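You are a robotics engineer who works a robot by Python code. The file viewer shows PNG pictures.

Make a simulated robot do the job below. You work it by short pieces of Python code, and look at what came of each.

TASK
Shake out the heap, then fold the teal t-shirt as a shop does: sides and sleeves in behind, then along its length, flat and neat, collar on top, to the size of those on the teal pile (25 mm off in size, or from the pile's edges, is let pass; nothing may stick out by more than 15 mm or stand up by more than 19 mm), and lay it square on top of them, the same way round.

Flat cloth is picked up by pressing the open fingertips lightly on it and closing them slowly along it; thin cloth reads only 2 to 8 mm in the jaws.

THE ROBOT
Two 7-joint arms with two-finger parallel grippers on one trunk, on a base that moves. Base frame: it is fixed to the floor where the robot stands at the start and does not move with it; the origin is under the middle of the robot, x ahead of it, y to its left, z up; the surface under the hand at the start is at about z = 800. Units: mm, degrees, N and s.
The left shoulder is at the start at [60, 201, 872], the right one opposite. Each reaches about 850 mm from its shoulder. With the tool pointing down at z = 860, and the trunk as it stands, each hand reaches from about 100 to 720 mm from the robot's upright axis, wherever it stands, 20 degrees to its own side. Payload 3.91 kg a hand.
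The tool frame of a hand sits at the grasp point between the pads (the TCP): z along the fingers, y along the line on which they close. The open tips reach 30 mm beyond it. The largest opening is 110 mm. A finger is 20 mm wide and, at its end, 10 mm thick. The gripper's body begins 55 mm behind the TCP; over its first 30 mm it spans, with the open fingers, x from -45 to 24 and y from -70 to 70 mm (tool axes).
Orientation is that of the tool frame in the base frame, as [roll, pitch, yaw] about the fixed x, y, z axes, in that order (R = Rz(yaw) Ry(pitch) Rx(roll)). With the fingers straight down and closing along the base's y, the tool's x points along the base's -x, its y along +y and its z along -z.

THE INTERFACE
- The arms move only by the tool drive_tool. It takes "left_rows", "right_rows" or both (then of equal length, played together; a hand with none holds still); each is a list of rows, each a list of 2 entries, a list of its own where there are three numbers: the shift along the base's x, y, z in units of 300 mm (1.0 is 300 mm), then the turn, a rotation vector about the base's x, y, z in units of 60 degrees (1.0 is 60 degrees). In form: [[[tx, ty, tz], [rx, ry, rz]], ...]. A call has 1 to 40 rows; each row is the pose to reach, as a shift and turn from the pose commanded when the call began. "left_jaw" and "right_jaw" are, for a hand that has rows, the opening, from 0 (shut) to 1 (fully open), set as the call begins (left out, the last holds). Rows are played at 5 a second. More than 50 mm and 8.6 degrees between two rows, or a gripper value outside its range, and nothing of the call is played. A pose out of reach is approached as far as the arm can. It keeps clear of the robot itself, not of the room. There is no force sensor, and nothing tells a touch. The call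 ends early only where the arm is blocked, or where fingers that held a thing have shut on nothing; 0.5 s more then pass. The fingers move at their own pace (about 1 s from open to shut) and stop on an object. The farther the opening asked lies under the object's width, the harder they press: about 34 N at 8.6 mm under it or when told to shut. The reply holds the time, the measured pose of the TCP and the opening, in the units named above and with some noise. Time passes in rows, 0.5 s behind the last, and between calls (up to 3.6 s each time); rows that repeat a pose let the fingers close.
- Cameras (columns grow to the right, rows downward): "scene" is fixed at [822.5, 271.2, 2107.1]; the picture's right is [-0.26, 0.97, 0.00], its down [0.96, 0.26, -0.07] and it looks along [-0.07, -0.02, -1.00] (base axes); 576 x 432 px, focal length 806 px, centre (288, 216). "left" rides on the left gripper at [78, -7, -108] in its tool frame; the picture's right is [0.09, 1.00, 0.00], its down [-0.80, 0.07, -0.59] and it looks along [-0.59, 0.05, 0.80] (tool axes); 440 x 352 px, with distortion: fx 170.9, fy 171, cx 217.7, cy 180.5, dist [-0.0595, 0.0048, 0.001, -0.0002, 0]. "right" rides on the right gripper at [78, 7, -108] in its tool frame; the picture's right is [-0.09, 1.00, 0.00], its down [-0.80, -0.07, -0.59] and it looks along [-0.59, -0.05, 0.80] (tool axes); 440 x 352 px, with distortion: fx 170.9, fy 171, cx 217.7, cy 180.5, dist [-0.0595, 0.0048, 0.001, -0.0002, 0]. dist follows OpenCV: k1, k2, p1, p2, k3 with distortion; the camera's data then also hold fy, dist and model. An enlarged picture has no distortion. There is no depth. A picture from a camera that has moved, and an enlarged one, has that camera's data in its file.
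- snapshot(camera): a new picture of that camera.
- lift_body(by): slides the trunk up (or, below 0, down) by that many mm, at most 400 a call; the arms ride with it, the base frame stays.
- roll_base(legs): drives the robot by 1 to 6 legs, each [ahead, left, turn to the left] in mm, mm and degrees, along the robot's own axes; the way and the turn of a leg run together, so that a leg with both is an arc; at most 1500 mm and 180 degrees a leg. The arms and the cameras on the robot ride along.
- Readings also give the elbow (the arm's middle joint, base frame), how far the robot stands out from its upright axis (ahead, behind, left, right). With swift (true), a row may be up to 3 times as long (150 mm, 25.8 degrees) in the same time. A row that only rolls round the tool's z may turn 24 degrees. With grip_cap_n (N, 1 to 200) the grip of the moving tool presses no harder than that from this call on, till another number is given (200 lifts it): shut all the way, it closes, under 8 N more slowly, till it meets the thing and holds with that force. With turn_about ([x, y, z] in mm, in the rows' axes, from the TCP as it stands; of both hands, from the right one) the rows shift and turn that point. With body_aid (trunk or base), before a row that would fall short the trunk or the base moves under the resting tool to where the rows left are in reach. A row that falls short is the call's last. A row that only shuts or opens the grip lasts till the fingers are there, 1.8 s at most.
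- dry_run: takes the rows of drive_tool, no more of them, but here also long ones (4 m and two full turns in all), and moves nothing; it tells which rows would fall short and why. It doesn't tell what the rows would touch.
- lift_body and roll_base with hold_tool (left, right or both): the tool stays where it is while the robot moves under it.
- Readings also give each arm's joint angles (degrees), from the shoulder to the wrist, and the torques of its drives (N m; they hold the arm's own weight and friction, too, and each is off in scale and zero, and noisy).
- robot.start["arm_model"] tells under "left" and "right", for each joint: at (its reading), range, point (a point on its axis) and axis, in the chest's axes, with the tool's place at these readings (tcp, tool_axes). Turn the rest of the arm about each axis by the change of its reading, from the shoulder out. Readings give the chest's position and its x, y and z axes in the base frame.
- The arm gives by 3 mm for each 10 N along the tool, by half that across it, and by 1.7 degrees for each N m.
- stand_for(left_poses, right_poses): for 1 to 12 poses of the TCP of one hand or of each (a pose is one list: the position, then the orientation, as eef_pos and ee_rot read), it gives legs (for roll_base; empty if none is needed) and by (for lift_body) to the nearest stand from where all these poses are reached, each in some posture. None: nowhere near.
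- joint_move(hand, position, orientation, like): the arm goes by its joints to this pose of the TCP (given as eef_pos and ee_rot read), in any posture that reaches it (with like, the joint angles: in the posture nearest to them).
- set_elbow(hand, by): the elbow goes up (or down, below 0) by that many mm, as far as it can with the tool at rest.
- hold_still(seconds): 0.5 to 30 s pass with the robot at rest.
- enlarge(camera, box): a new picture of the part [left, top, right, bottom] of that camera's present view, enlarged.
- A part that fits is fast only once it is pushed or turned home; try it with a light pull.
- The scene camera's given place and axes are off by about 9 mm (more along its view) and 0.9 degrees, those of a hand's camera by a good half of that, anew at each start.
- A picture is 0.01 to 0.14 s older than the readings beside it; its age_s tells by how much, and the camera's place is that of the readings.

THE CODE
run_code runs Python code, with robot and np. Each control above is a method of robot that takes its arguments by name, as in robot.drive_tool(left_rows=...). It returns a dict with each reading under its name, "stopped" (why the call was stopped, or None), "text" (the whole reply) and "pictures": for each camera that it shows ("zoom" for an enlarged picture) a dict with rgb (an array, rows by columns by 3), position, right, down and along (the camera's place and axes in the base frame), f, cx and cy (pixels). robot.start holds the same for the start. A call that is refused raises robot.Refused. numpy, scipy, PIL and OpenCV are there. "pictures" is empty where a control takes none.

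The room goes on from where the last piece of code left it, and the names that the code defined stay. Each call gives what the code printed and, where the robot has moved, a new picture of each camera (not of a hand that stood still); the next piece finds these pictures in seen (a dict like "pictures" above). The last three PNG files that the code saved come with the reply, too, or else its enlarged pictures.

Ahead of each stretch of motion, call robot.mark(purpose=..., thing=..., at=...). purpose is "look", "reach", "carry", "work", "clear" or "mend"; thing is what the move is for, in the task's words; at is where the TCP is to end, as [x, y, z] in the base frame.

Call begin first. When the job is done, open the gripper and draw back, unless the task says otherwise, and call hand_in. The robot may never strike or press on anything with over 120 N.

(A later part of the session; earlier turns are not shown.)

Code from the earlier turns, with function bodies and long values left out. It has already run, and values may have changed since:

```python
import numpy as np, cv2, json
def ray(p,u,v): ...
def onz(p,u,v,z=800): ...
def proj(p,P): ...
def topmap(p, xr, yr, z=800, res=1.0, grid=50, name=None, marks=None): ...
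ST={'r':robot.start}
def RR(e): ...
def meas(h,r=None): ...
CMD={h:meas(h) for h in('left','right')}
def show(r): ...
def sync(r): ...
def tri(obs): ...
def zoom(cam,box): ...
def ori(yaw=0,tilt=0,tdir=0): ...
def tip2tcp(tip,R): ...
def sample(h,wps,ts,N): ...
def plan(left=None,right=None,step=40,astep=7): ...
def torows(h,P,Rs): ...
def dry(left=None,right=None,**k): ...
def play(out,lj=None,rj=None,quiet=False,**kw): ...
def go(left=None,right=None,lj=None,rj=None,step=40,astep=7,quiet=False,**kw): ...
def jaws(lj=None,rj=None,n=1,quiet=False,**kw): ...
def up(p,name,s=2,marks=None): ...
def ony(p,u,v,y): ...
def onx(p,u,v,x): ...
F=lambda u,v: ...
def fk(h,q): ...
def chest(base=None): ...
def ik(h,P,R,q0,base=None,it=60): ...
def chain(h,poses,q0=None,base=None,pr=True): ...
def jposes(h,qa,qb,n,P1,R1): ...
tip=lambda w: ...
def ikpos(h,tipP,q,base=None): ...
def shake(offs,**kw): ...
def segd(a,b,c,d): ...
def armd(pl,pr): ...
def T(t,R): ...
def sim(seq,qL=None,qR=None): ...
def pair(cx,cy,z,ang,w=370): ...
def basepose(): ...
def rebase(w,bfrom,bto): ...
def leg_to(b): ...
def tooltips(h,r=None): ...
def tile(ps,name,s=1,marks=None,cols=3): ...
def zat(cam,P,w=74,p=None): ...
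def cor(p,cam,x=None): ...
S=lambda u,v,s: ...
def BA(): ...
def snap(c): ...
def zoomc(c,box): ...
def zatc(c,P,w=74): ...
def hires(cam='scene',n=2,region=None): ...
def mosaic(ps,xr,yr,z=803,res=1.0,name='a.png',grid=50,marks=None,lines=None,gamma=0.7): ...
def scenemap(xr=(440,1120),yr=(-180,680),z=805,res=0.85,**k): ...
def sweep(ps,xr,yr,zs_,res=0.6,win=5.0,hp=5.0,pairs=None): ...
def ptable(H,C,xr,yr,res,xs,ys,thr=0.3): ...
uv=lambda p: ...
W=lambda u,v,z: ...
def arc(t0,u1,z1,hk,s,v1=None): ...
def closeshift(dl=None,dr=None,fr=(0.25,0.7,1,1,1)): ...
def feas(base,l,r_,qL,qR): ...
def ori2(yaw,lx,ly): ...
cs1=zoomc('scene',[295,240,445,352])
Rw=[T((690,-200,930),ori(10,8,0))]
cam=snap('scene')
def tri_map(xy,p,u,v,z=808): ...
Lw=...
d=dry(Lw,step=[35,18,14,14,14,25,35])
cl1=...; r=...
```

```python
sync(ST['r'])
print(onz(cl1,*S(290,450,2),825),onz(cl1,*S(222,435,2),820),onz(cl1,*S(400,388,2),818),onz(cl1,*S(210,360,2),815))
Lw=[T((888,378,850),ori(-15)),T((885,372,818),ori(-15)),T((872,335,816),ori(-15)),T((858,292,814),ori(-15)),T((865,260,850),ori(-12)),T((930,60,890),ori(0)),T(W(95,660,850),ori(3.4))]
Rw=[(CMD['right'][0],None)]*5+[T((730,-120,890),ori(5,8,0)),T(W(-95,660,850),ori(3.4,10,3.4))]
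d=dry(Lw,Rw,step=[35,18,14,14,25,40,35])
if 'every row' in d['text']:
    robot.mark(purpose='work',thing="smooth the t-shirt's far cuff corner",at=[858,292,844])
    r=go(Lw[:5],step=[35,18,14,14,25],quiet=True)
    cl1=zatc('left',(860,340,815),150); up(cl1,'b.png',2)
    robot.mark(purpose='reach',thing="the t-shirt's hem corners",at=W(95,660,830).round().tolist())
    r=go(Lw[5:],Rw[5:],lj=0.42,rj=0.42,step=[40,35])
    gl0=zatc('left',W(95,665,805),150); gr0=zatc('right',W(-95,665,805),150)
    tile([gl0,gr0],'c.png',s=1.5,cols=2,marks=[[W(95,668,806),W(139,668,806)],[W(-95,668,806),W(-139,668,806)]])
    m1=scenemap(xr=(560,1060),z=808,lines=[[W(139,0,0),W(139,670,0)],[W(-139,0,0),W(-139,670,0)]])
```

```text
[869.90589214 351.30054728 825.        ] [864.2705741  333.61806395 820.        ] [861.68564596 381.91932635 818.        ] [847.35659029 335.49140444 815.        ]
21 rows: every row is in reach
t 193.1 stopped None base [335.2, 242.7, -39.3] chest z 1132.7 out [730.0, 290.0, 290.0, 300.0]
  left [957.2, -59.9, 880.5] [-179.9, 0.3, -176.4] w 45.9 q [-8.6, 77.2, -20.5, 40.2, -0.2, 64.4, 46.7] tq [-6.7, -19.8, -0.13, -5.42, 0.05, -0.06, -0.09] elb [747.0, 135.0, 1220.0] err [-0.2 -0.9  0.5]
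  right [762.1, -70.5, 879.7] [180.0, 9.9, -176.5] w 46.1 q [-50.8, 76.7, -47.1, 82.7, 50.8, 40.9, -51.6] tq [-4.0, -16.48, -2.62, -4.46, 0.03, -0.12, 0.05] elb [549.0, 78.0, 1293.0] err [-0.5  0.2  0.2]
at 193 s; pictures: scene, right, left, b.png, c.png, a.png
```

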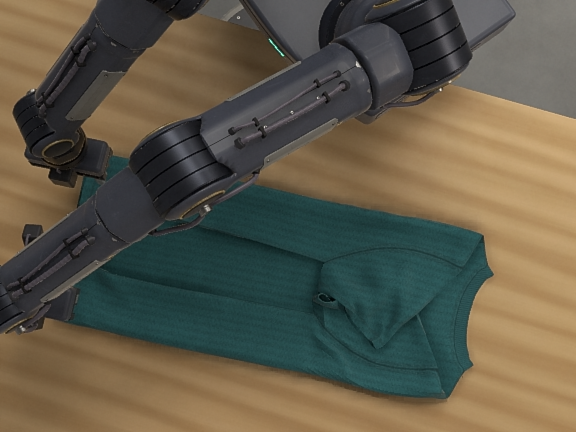

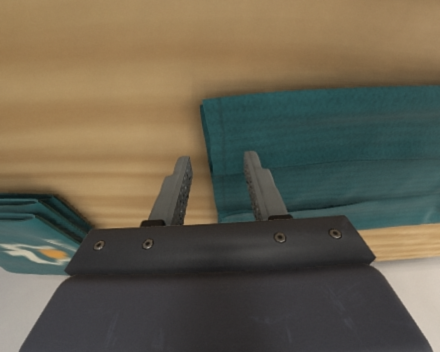

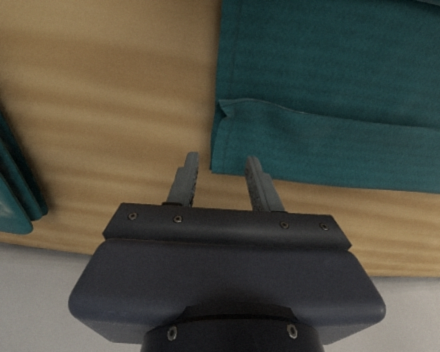

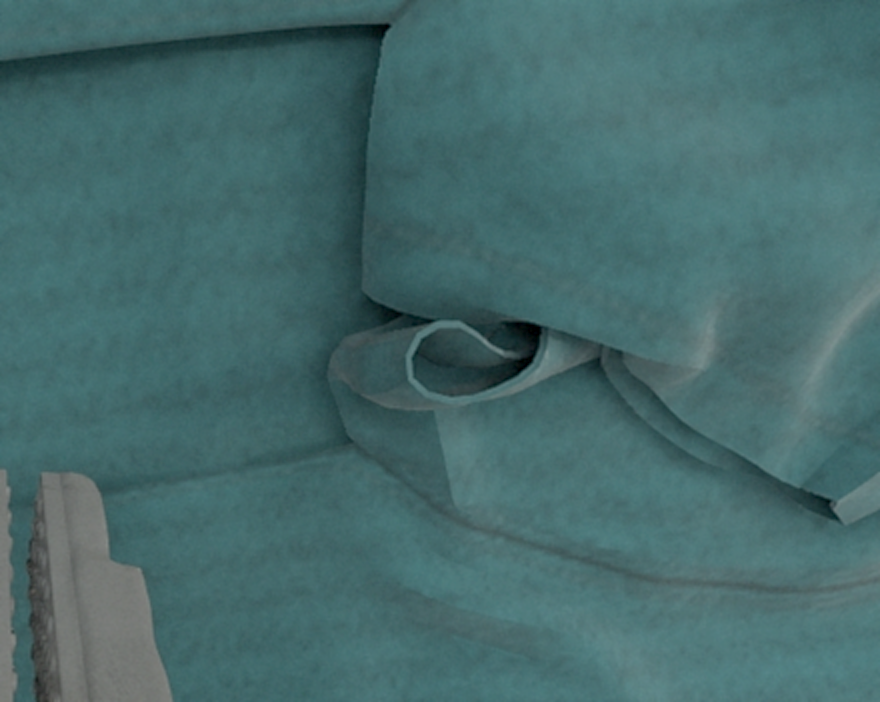

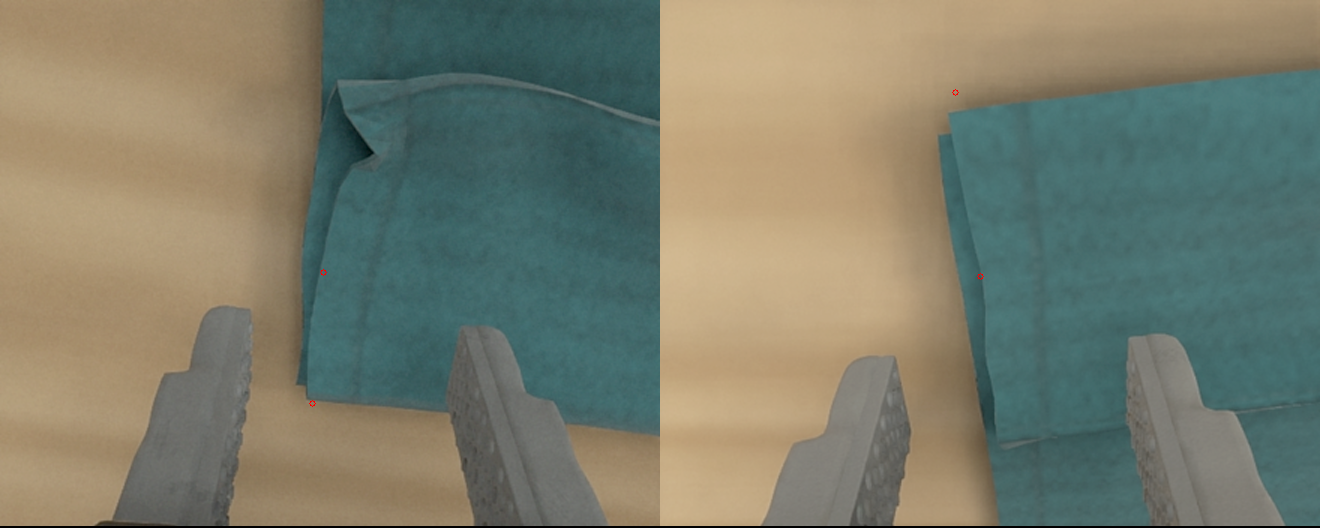

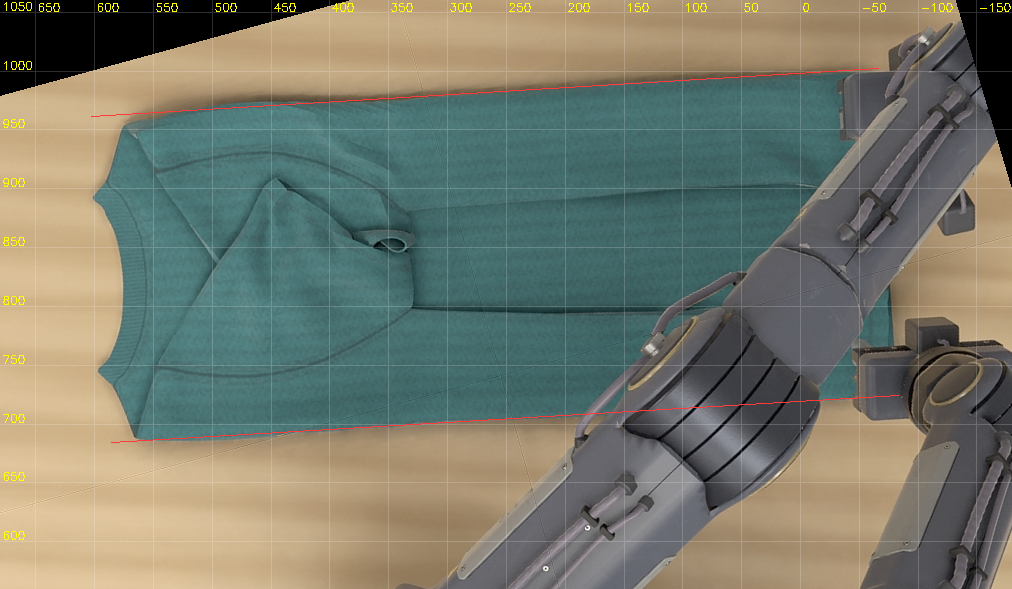

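```python
sync(ST['r'])
cs1=zoomc('scene',[285,262,381,334]); up(cs1,'a.png',1.6); up(cl1,'b.png',2)
xr,yr=(810,910),(300,410)
H,C=sweep([cl1,cs1],xr,yr,np.arange(798,850,1.0),win=3)
ptable(H,C,xr,yr,0.6,range(900,815,-6),range(400,305,-7),0.4)
```

```text
x\y    400   393   386   379   372   365   358   351   344   337   330   323   316   309
 900     .     .     .   818   802   846   841   830   831   830     .   807   841   806
 894   818   807   839   808   810   810   798   798   837   827     .   805   843   844
 888   837   844   843   806   811   816   798   801     .   829   829   829   804   805
 882   839   835   845   826   811   810   807   799   813   814   804   803   804   844
 876   839   845   848   849     .   849   848   804     .   815     .   847   803   808
 870   808   842   846   849   815   803   805   810     .   820   840   849   807   807
 864   809   845     .   820   815     .   805   849     .   826   846   849   837   805
 858   812   849     .     .   833     .   825   849   849   849   816   800   804   805
 852   827   817   824   834   839     .     .     .   803   825   817   804   811     .
 846   828   822   823     .   843   827   835   832     .   825   820   807   802   806
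 840   826   824   826   828   829   833   838   833   825   825   798   844   806   809
 834   825   827   829   827   830   839   846   849   819   819   798   808   806   806
 828     .   823   826   829     .   823   826   833   818   822   798     .   813   813
 822   815   820   825   827   824   823   826   811   819   828   798   807   805   808
 816   811   815   819   820   820   822   824   821   822   820   800   808   806   815
at 193 s; pictures: a.png, b.png
```

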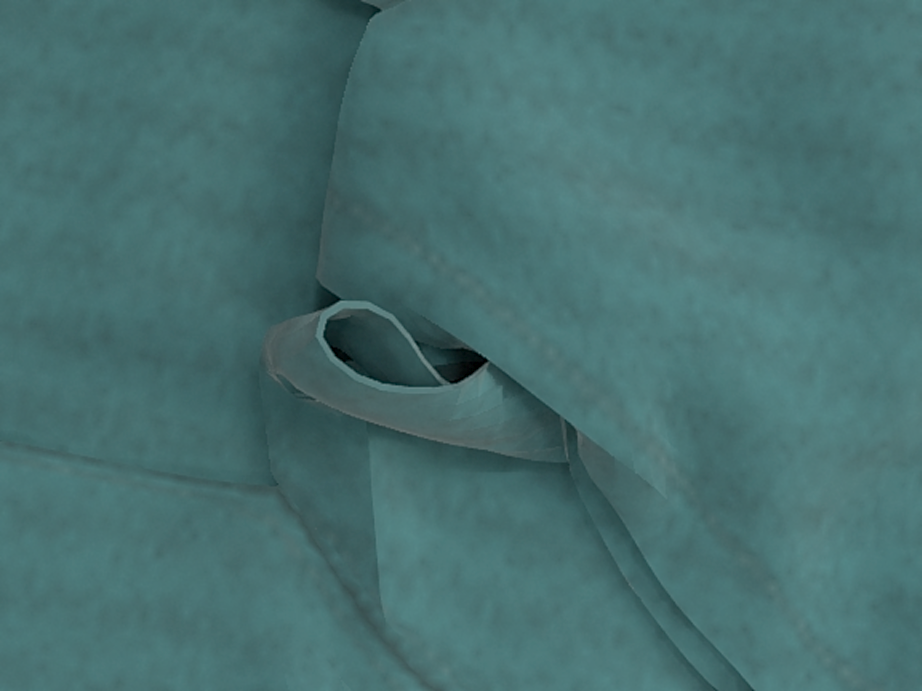

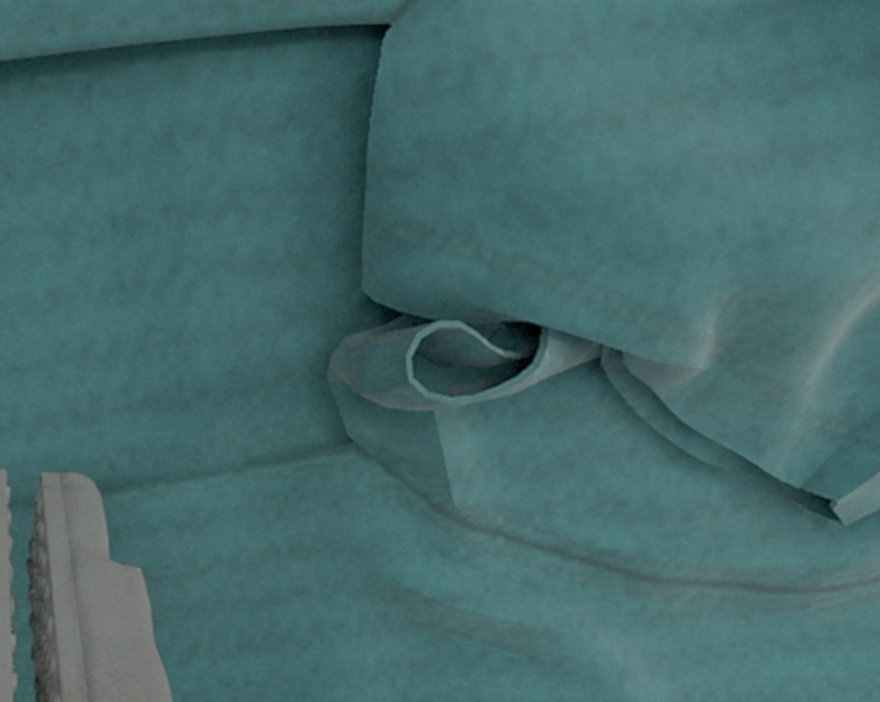

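```python
for n,a,b in [('rim hem side',(320,330),(409,365)),('rim near',(352,302),(448,324)),('rim far',(410,389),(470,402)),('bend',(264,358),(330,372)),('near corner',(318,280),(365,293)),('cross',(488,360),(545,330)),('cross2',(566,420),(603,347)),('armpit',(276,487),(352,440))]:
    print(n,tri([(cs1,)+S(*a,1.6),(cl1,)+S(*b,2)]))
```

```text
rim hem side (array([852.9, 334.1, 827.1]), [1.0, 1.0])
rim near (array([846.3, 338.8, 827.8]), [0.2, 0.2])
rim far (array([860.1, 348.9, 826.7]), [3.7, 3.7])
bend (array([860.6, 326.6, 808. ]), [1.7, 1.7])
near corner (array([845.7, 332.4, 805.7]), [1.4, 1.4])
cross (array([851.3, 362. , 820.1]), [1.9, 1.9])
cross2 (array([857.9, 377.1, 815. ]), [2.3, 2.3])
armpit (array([880.6, 334.8, 801.4]), [1.3, 1.3])
at 193 s; pictures: none, as the robot has not moved
```

```python
Lw=[T((910,140,885),ori(-45)),T((855,325,865),ori(-88)),T((854,335,840),ori(-90)),T((854,335,823),ori(-90))]
d=dry(Lw,step=[45,40,20,12])
if 'every row' in d['text']:
    robot.mark(purpose='mend',thing="the t-shirt's curled far cuff corner",at=[854,335,853])
    r=go(Lw,lj=0.25,step=[45,40,20,12])
    g0=zatc('left',tip(CMD['left']),100)
    r=jaws(lj=0)
    g1=zatc('left',tip(CMD['left']),100); tile([g0,g1],'a.png',s=1.5,cols=2)
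```

```text
16 rows: every row is in reach
t 196.7 stopped None base [335.2, 242.7, -39.3] chest z 1132.7 out [580.0, 290.0, 480.0, 300.0]
  left [853.8, 334.9, 852.1] [179.9, -0.1, 89.8] w 27.9 q [30.0, 36.7, -9.2, 114.8, -33.6, 19.4, -56.6] tq [-3.62, -12.79, 0.66, -1.98, -0.05, -0.03, -0.01] elb [763.0, 391.0, 1353.0] err [-0.2 -0.1 -0.9]
  right [762.4, -70.9, 879.5] [180.0, 9.9, -176.5] w 46.1 q [-50.5, 76.8, -47.1, 82.5, 50.7, 40.9, -51.6] tq [-4.6, -16.71, -2.8, -4.01, 0.03, -0.11, 0.06] elb [549.0, 77.0, 1293.0] err [ 0.3 -0.4 -0.2]
t 197.4 stopped None base [335.2, 242.7, -39.3] chest z 1132.6 out [580.0, 290.0, 480.0, 300.0]
  left [854.2, 334.7, 852.1] [-180.0, -0.1, 89.8] w 2.2 q [30.0, 36.8, -9.1, 114.7, -33.5, 19.6, -56.7] tq [-3.36, -12.84, 0.89, -1.78, 0.04, 0.03, -0.03] elb [763.0, 391.0, 1352.0] err [ 0.2 -0.3 -0.9]
  right [762.4, -70.8, 879.6] [180.0, 9.9, -176.5] w 46.1 q [-50.5, 76.8, -47.1, 82.5, 50.7, 41.0, -51.6] tq [-4.44, -16.21, -2.8, -4.42, 0.03, -0.12, 0.05] elb [549.0, 77.0, 1293.0] err [ 0.3 -0.3 -0.1]
at 197 s; pictures: scene, left, a.png
```

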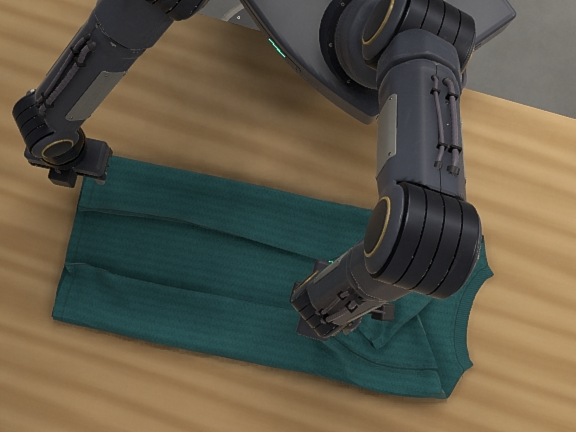

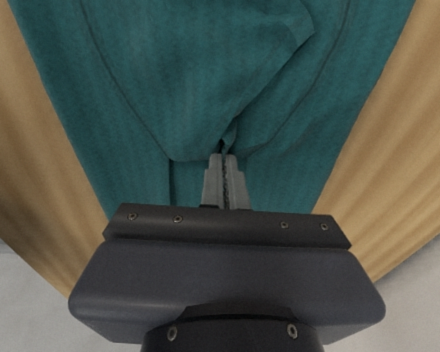

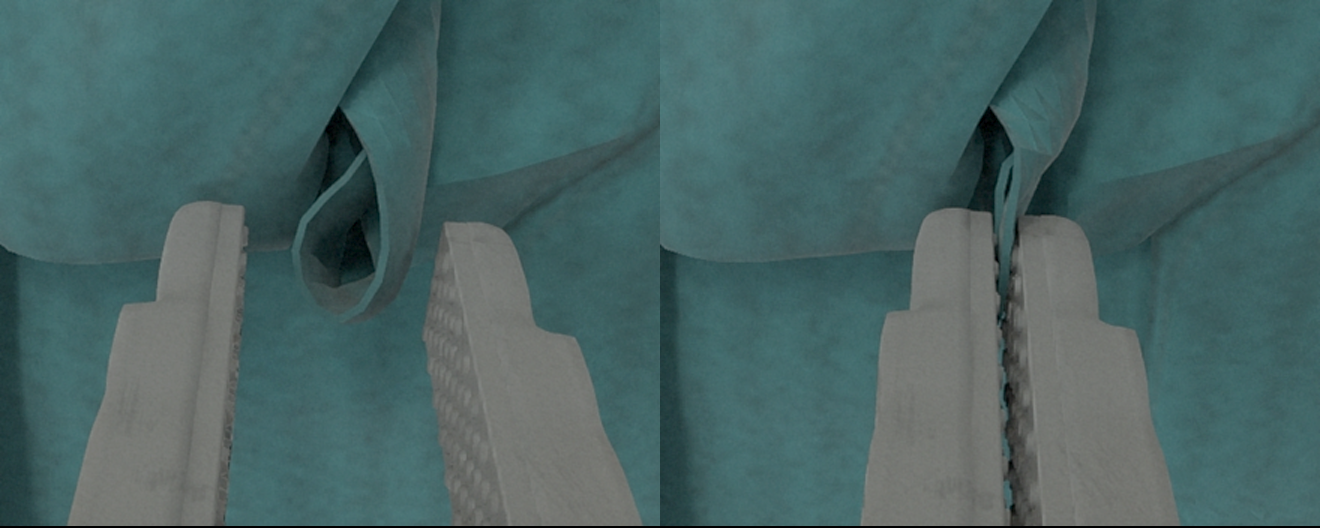

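```python
Lw=[T((854,315,826),ori(-80,10,50)),T((846,298,818),ori(-65,28,35))]
d=dry(Lw,step=12)
if 'every row' in d['text']:
    robot.mark(purpose='mend',thing="the t-shirt's curled far cuff corner",at=Lw[-1][0].round().tolist())
    r=go(Lw,step=12)
    g1=zatc('left',(845,335,815),150); up(g1,'a.png',2); cs1=zoomc('scene',[270,250,400,347]); up(cs1,'b.png',1.5)
```

```text
6 rows: every row is in reach
t 199.5 stopped None base [335.2, 242.7, -39.3] chest z 1131.9 out [580.0, 290.0, 390.0, 300.0]
  left [835.0, 289.9, 844.4] [152.3, -5.2, 116.0] w 2.2 q [-26.2, 67.2, -53.5, 126.3, -3.4, -9.3, -21.7] tq [-3.97, -11.39, -2.71, -0.24, 0.07, -0.01, -0.08] elb [671.0, 115.0, 1302.0] err [ 0.5 -0.  -0.1]
  right [762.2, -71.1, 879.6] [180.0, 9.9, -176.5] w 46.1 q [-50.7, 76.7, -47.2, 82.5, 50.7, 41.1, -51.5] tq [-4.33, -16.42, -2.48, -4.05, 0.08, -0.23, 0.0] elb [549.0, 78.0, 1292.0] err [ 0.1 -0.6 -0.1]
at 200 s; pictures: scene, left, a.png, b.png
```

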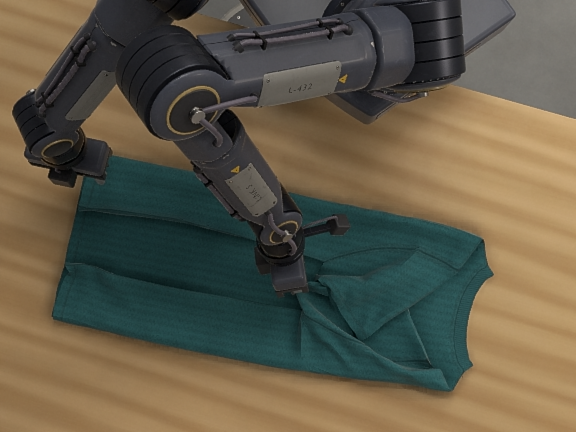

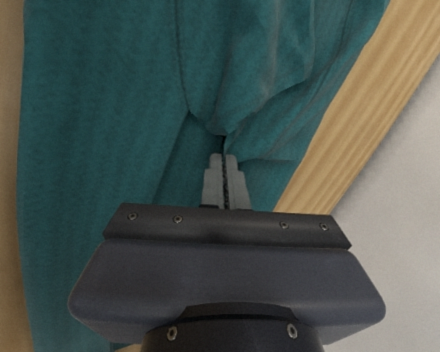

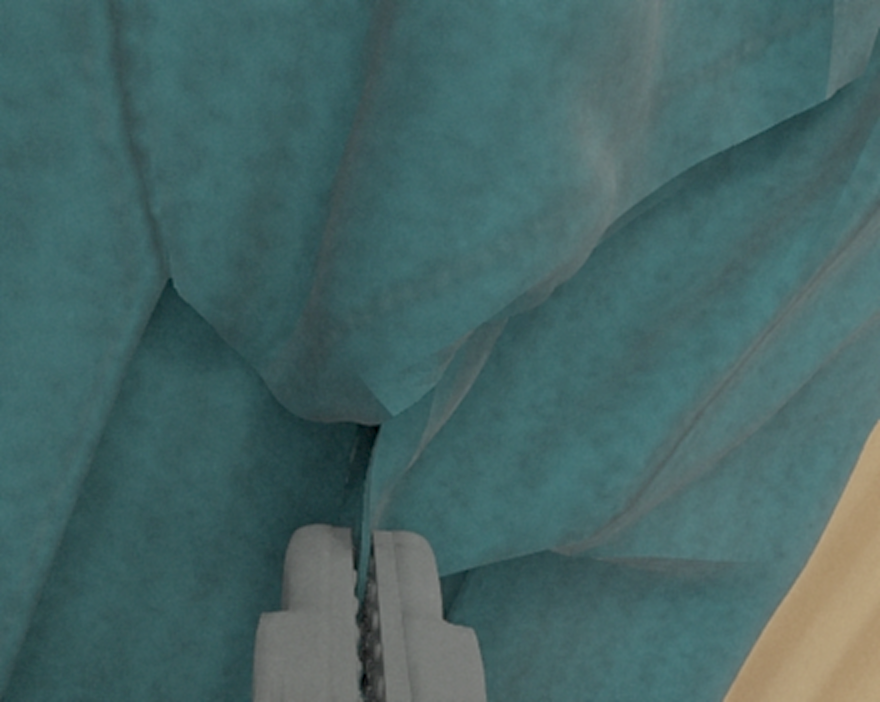

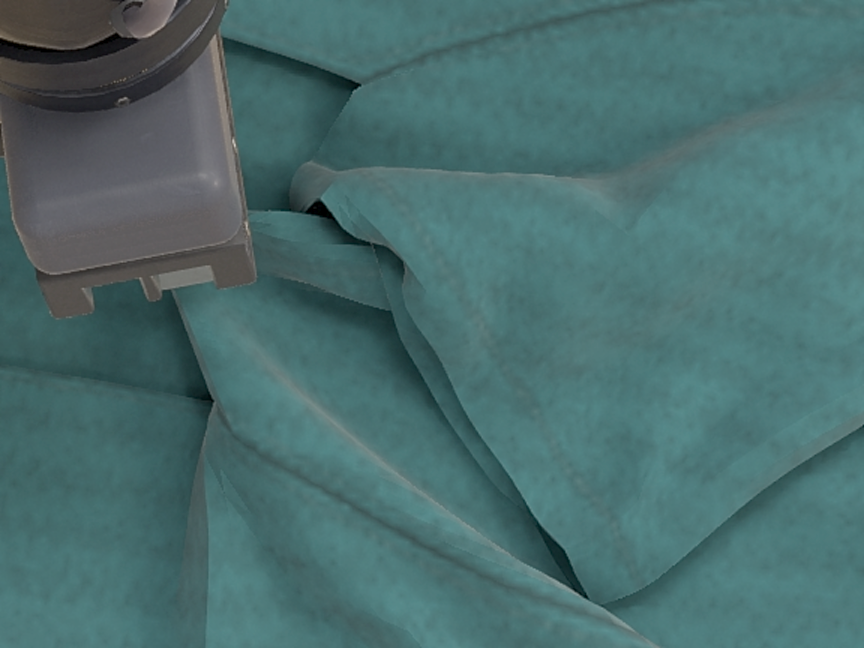

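```python
m1=scenemap(xr=(640,1020),yr=(200,640),res=0.5,z=808,lines=[[W(139,0,0),W(139,670,0)],[W(-139,0,0),W(-139,670,0)]])
```

```text
at 200 s; pictures: a.png
```

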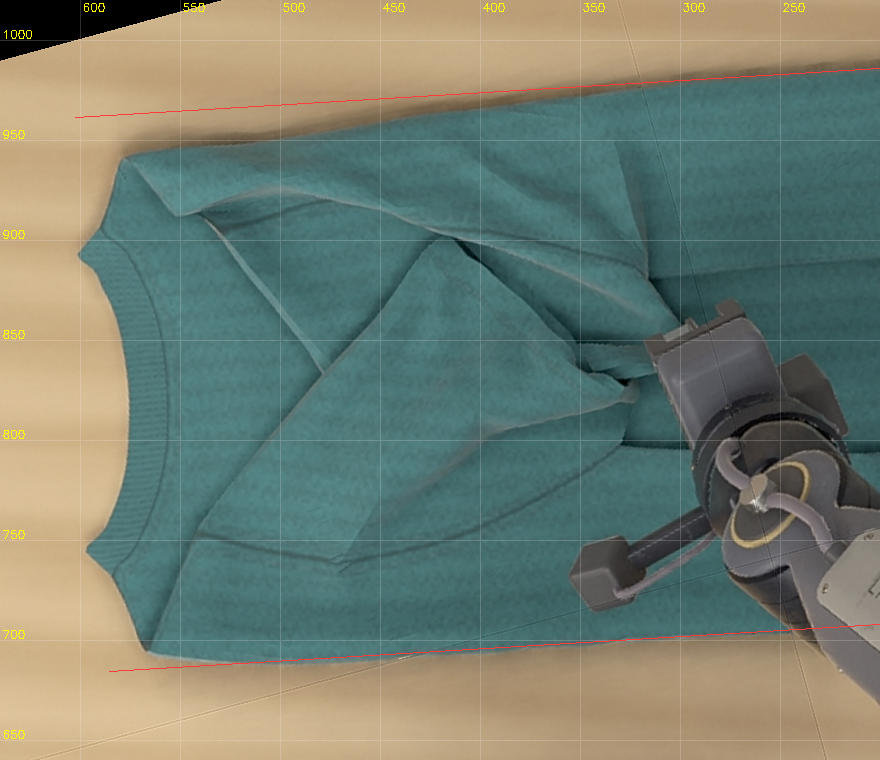

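```python
robot.mark(purpose='mend',thing="the t-shirt's far sleeve, pulled too far",at=[840,312,843])
r=go([T((850,319,817),ori(-70,25,30))],step=10,quiet=True)
r=go([T((850,319,820),ori(-70,25,30))]*2,lj=0.18,quiet=True)
r=go([T((838,308,836),ori(-70,22,30)),T((860,300,920),ori(-60,0))],step=[12,30])
m1=scenemap(xr=(640,1020),yr=(200,640),res=0.5,z=808,lines=[[W(139,0,0),W(139,670,0)],[W(-139,0,0),W(-139,670,0)]])
cl1=zoomc('left',[60,0,440,200]); up(cl1,'b.png',2)
```

```text
t 203.9 stopped None base [335.2, 242.7, -39.3] chest z 1132.5 out [580.0, 290.0, 440.0, 300.0]
  left [860.2, 300.2, 949.4] [179.9, -0.3, 119.8] w 20.2 q [2.3, 26.0, -30.8, 114.0, -8.6, 33.5, -43.3] tq [-3.41, -9.2, 0.07, -3.22, 0.02, -0.03, -0.01] elb [693.0, 348.0, 1416.0] err [ 0.2  0.2 -0.6]
  right [762.4, -70.8, 879.6] [180.0, 9.9, -176.5] w 46.1 q [-50.6, 76.8, -47.1, 82.5, 50.7, 41.0, -51.6] tq [-4.52, -16.06, -2.86, -4.39, 0.02, -0.14, 0.07] elb [549.0, 77.0, 1293.0] err [ 0.3 -0.3 -0.1]
at 204 s; pictures: scene, left, a.png, b.png
```

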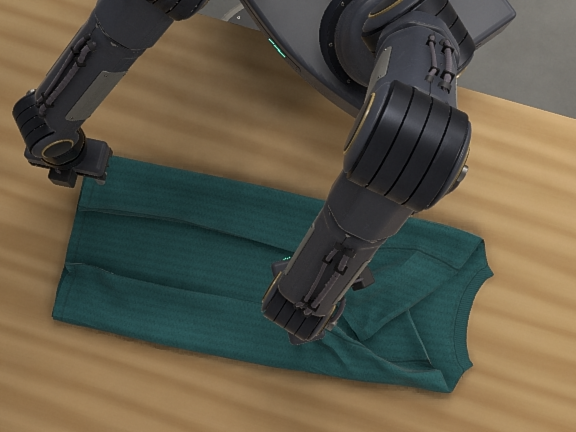

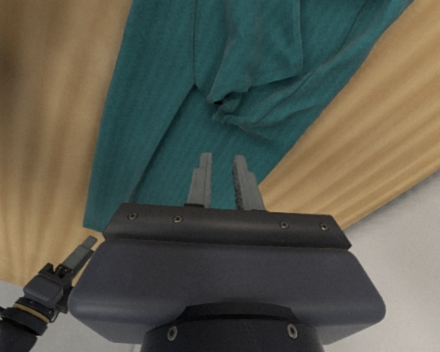

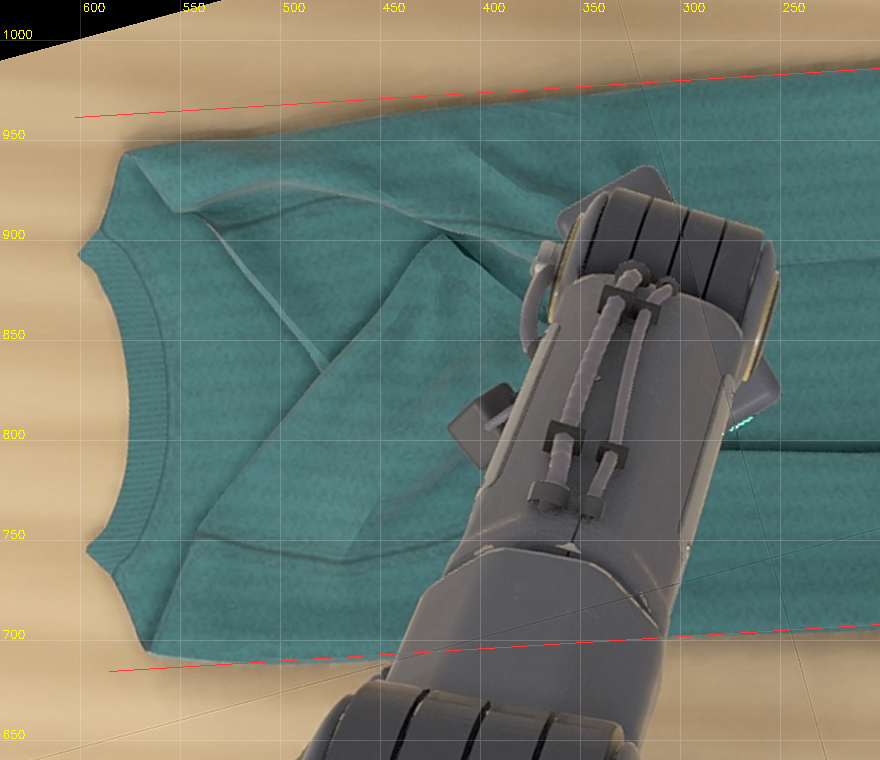

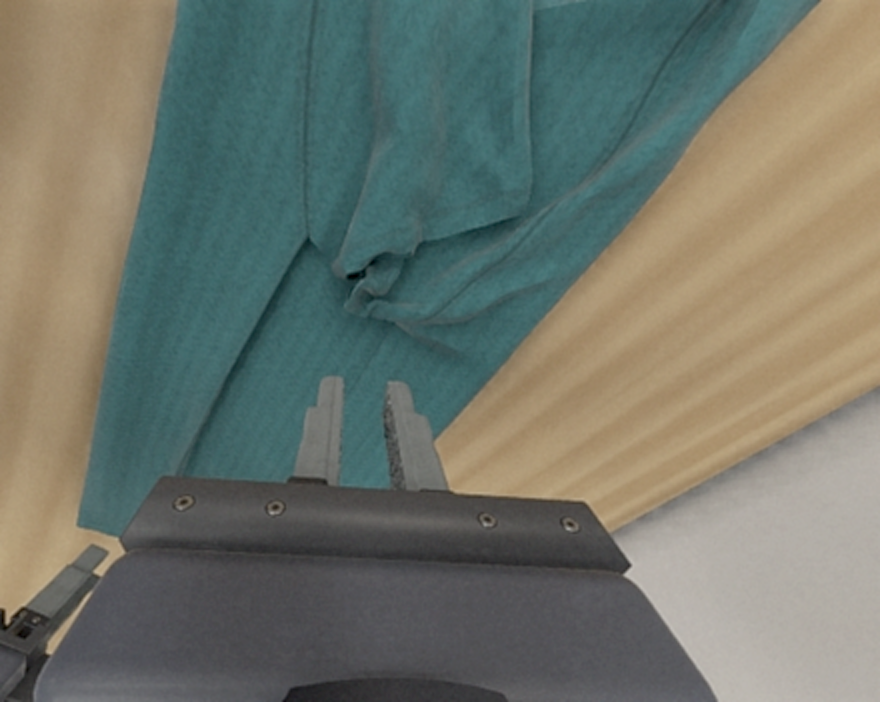

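```python
c1=zoomc('left',[185,40,305,136]); c2=zoomc('left',[200,0,400,160]); up(c1,'a.png',2); up(c2,'b.png',2)
cs1=zoomc('scene',[340,240,500,400]); up(cs1,'c.png',1.5)
xr,yr=(740,980),(330,590)
H,C=sweep([c2,cs1],xr,yr,np.arange(798,850,1.0),win=4)
ptable(H,C,xr,yr,0.6,range(970,745,-10),range(570,335,-15),0.4)
```

```text
x\y    570   555   540   525   510   495   480   465   450   435   420   405   390   375   360   345
 970     .     .     .   798   828   843   846   834   803   808   803   803   803   804   830     .
 960     .     .   800   805   804   802   804   807   802   802     .     .   842     .   849     .
 950     .     .     .     .     .     .   834     .   829   798   822   830   822   821     .     .
 940     .     .     .     .   826   829   830   834   828   824   824   823   828   826     .     .
 930     .     .     .   800   832     .   831   835   836   826   824   826   832   828   827     .
 920     .     .     .     .     .     .     .   823   829   833     .   827   827   831   829   799
 910     .     .     .     .     .   806   808   810     .   835   830   830   830   830   835   815
 900     .     .     .     .     .   843   808   811   843   811     .   827   833   832   822     .
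 890     .     .     .     .     .     .   810   809   806   810     .   831   827     .     .     .
 880     .     .     .     .     .     .   813   810   807   811   804   829   830     .     .   824
 870     .     .     .     .     .     .     .   814   810   816   798   825   829     .     .   828
 860     .     .     .     .     .     .     .   811   813   812   816   816   832   842     .     .
 850     .     .     .     .     .     .     .   811   820   811   823   827   827     .     .     .
 840     .     .     .     .     .     .     .   807     .     .   829   832   833     .     .     .
 830     .     .     .     .     .     .     .     .     .   836   836     .     .     .     .     .
 820     .     .     .     .     .     .     .     .     .     .     .     .     .     .     .     .
 810     .     .     .     .     .     .     .     .     .     .     .     .     .     .     .     .
 800     .     .     .     .     .     .     .     .     .   798   848     .   849     .     .     .
 790     .     .     .     .     .     .     .     .     .     .   798   798     .     .   826     .
 780     .     .     .     .     .     .     .     .     .     .     .     .     .   823   798     .
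 770     .     .     .     .     .     .     .     .     .     .   798     .     .     .     .     .
 760     .     .     .     .     .     .     .     .     .     .     .     .     .     .     .     .
 750     .     .     .     .     .     .     .     .     .     .     .     .     .     .     .     .
at 204 s; pictures: a.png, b.png, c.png
```

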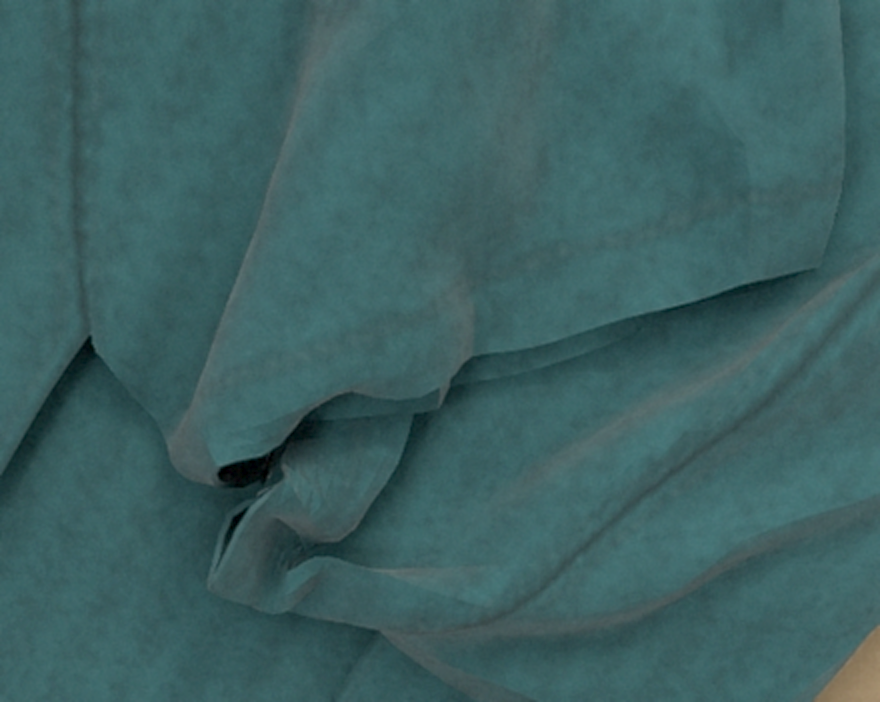

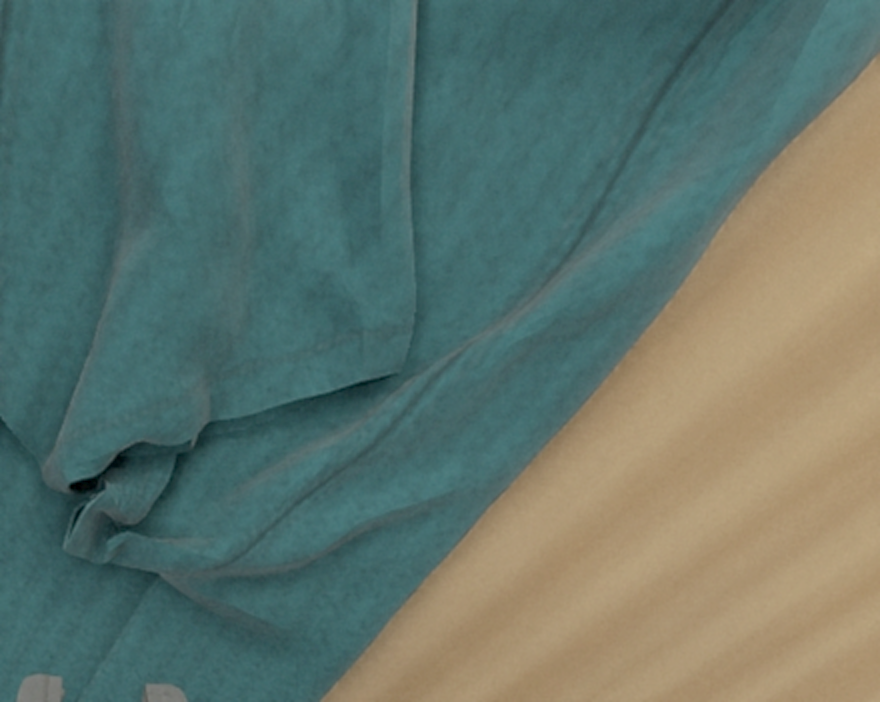

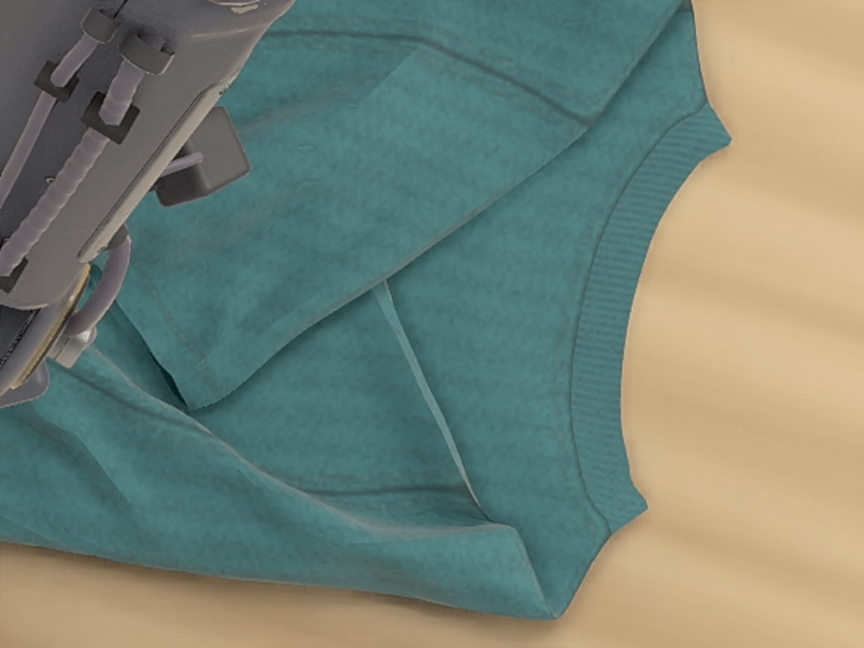

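```python
robot.mark(purpose='mend',thing="the t-shirt's ridged sleeves",at=[885,410,850])
r=go(None,[T((765,-100,905),ori(-40,5,-40))],rj=0.36,quiet=True)
r=robot.roll_base(legs=[leg_to((345,430,0))]); sync(r); show(r)
Rw=[T((880,408,875),ori(-42))]
d=dry(None,Rw)
cs1=zoomc('scene',[295,240,455,360])
rr0=zatc('right',(860,410,820),150)
if 'every row' in d['text']:
    r=go(None,Rw)
    rr1=zatc('right',(870,415,820),150); up(rr1,'a.png',2); up(cs1,'b.png',1.5); up(rr0,'c.png',2)
    xr,yr=(810,940),(360,490)
    H,C=sweep([rr1,rr0],xr,yr,np.arange(798,850,1.0),win=4)
    ptable(H,C,xr,yr,0.6,range(930,815,-8),range(480,365,-8),0.45)
```

```text
t 208.3 stopped None base [345.0, 435.4, 0.5] chest z 1132.8 out [590.0, 290.0, 440.0, 300.0]
  left [709.2, 814.4, 948.7] [179.9, -0.3, 159.6] w 20.2 q [2.4, 26.0, -30.8, 114.2, -8.6, 33.3, -43.4] tq [-3.21, -10.04, 0.32, -3.45, 0.06, 0.03, -0.01] elb [551.0, 744.0, 1416.0] err [0. 0. 0.]
  right [891.2, 445.9, 934.8] [179.9, 5.0, 179.9] w 39.0 q [-55.1, 79.7, -62.2, 76.2, 50.8, 57.7, -5.0] tq [-4.71, -16.0, -4.19, -4.27, -0.06, -0.13, 0.05] elb [595.0, 467.0, 1283.0] err [0. 0. 0.]
7 rows: every row is in reach
t 210.3 stopped None base [345.0, 435.4, 0.5] chest z 1132.8 out [590.0, 290.0, 440.0, 300.0]
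  left [709.5, 813.9, 948.9] [179.9, -0.3, 159.6] w 20.2 q [2.4, 26.0, -30.8, 114.2, -8.6, 33.3, -43.4] tq [-3.27, -9.66, 0.34, -3.48, 0.03, 0.04, -0.05] elb [551.0, 744.0, 1416.0] err [ 0.3 -0.5  0.2]
  right [880.0, 407.6, 905.6] [-179.9, 0.0, 138.0] w 39.0 q [-52.4, 83.8, -66.1, 78.4, 57.3, 61.9, 28.9] tq [-4.2, -15.6, -4.5, -3.85, -0.19, 0.08, 0.12] elb [610.0, 469.0, 1259.0] err [ 0.  -0.4  0.6]
x\y    480   472   464   456   448   440   432   424   416   408   400   392   384   376   368
 930     .     .   834   798   798   798   824     .     .     .     .   813   819   818   811
 922     .   798   845   813   808   805   823     .   845     .     .   827   827   823   822
 914   799   807   812   824   821   819   823     .   798   798   836   841   837   832   829
 906   812   818   825   829   835   808   811   815   809   798   831   827   848   821   829
 898   815   814   817   816   815   822   821   823   818   813   803   798   836   828   834
 890   824   822   814   812   815   821   823   810   834   822   809   800   843   839   808
 882   814   819   819   820   823   825   827   824   848   825   816   813   808   806   798
 874   826   820   819   821   823   826   825   828   826   821   833   820   814   804   798
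 866     .   819   823   824   825   829   825   822   816   824   844   822   819   817   818
 858     .   822   823   825   828   827   825   823   820   823   819   821   824   829   828
 850     .     .   824   827   831   829   825   819   819   833   826   825   831   830   835
 842     .     .   817   829   825   823   825   822   821   824   832   833   835   836   839
 834     .     .     .     .   827   823   822   823   831   831   834   836   836   839   839
 826     .     .     .     .     .   830   825   833   833   835   841   836   839   836   836
 818     .     .     .     .     .     .   831   834   833   836   834   833   830   833   831
at 210 s; pictures: scene, right, left, a.png, b.png, c.png
```

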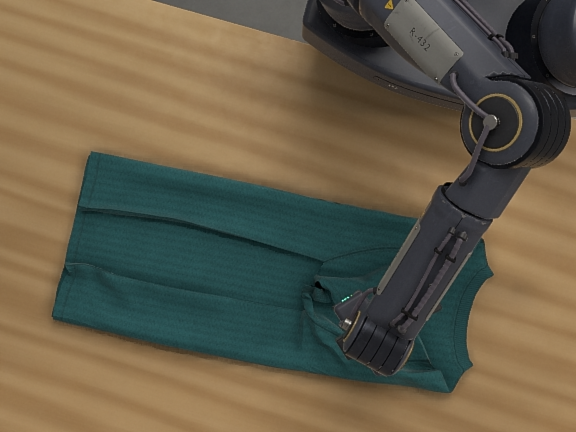

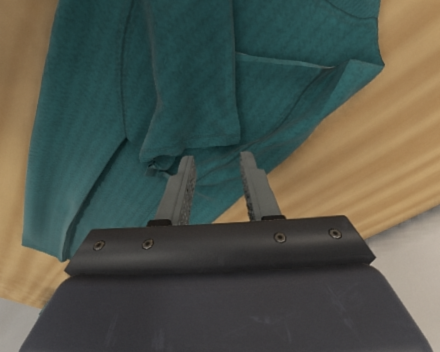

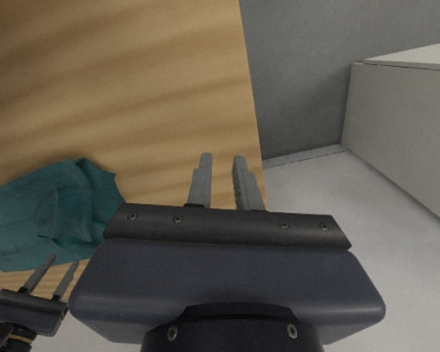

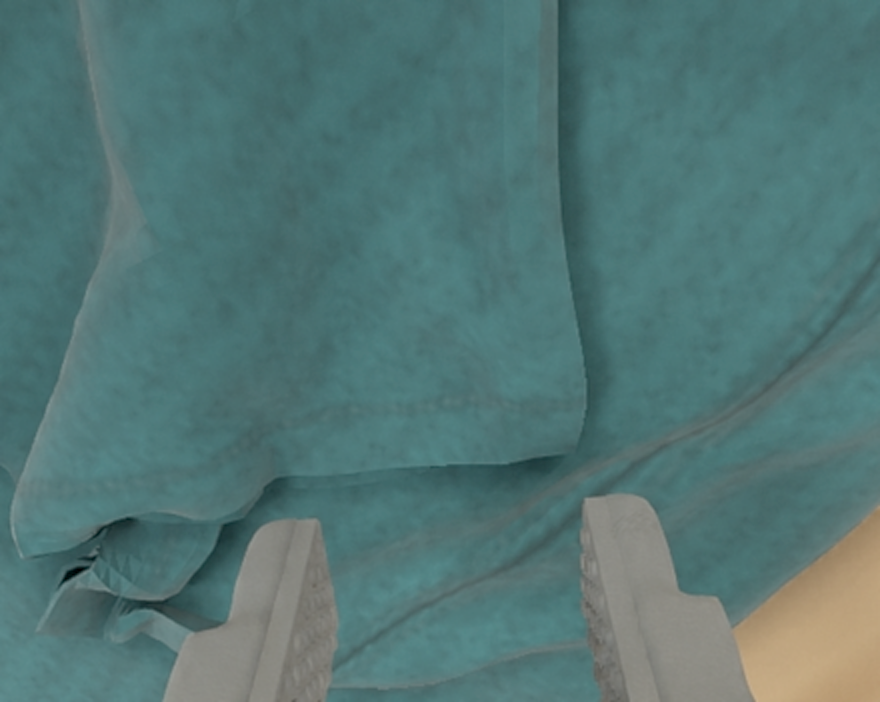

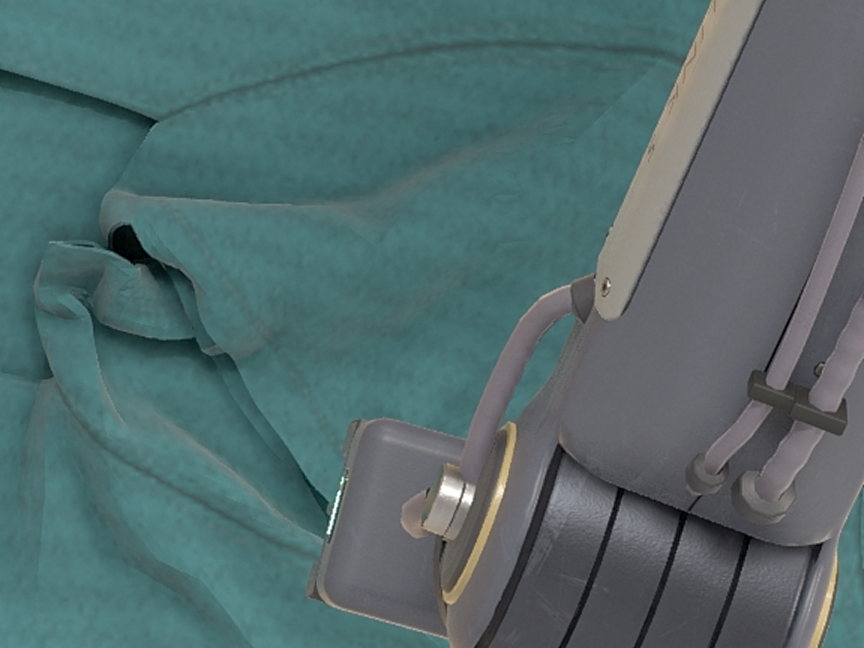

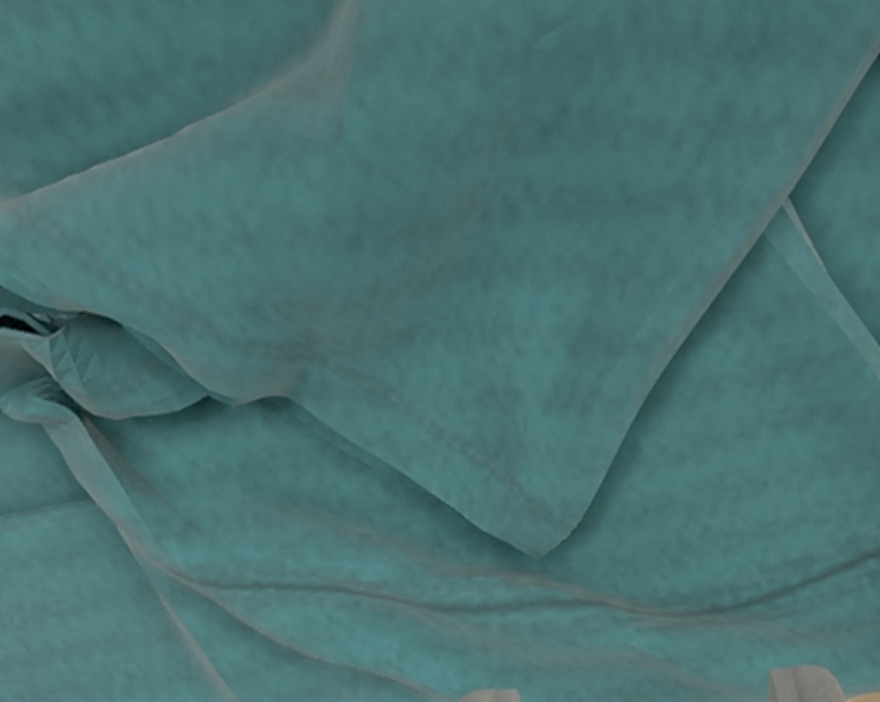

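```python
sync(ST['r'])
e=onz(rr1,*S(np.array([575,582,560]),np.array([453,350,200]),2),820); print(e.round())
n=np.array([0.67,0.74,0]); c=e[1]+(e[2]-e[1])*0.15-n*10; c[2]=814; print(c)
r=go(None,[T(c+[0,0,22],ori(-42)),T(c,ori(-42))],rj=0.33,step=[25,11],quiet=True)
g0=zatc('right',c,110)
r=jaws(rj=0)
r=go(None,[T(c+[-6,0,32],ori(-42))],step=14)
g1=zatc('right',c,150); tile([g0,g1],'a.png',s=1.5,cols=2)
```

```text
[[902. 420. 820.]
 [887. 435. 820.]
 [865. 451. 820.]]
[877.20798668 430.10687328 814.        ]
t 212.4 stopped None base [345.0, 435.4, 0.5] chest z 1132.1 out [590.0, 290.0, 440.0, 300.0]
  left [709.5, 813.9, 948.9] [179.9, -0.3, 159.6] w 20.2 q [2.3, 25.9, -30.9, 114.2, -8.6, 33.4, -43.3] tq [-3.29, -9.56, 0.2, -3.36, 0.06, 0.04, -0.03] elb [551.0, 743.0, 1416.0] err [0. 0. 0.]
  right [877.3, 430.3, 843.8] [179.9, 0.2, 138.0] w 2.4 q [-51.2, 90.8, -62.6, 75.3, 61.4, 57.0, 30.6] tq [-4.81, -17.01, -4.17, -2.94, -0.04, -0.03, 0.07] elb [616.0, 480.0, 1218.0] err [ 0.1  0.2 -0.2]
t 213.6 stopped None base [345.0, 435.4, 0.5] chest z 1132.1 out [580.0, 290.0, 440.0, 300.0]
  left [709.6, 813.9, 948.9] [179.9, -0.3, 159.6] w 20.2 q [2.3, 25.9, -30.9, 114.2, -8.6, 33.4, -43.3] tq [-3.11, -9.79, 0.25, -3.38, 0.04, 0.02, -0.03] elb [551.0, 743.0, 1416.0] err [0.1 0.  0. ]
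  right [871.4, 429.7, 875.8] [179.9, 0.2, 138.0] w 2.4 q [-53.6, 87.0, -63.7, 78.1, 59.4, 58.8, 30.8] tq [-4.44, -15.73, -4.27, -3.29, -0.03, -0.05, 0.04] elb [605.0, 480.0, 1242.0] err [ 0.2 -0.4 -0.2]
at 214 s; pictures: scene, right, a.png
```

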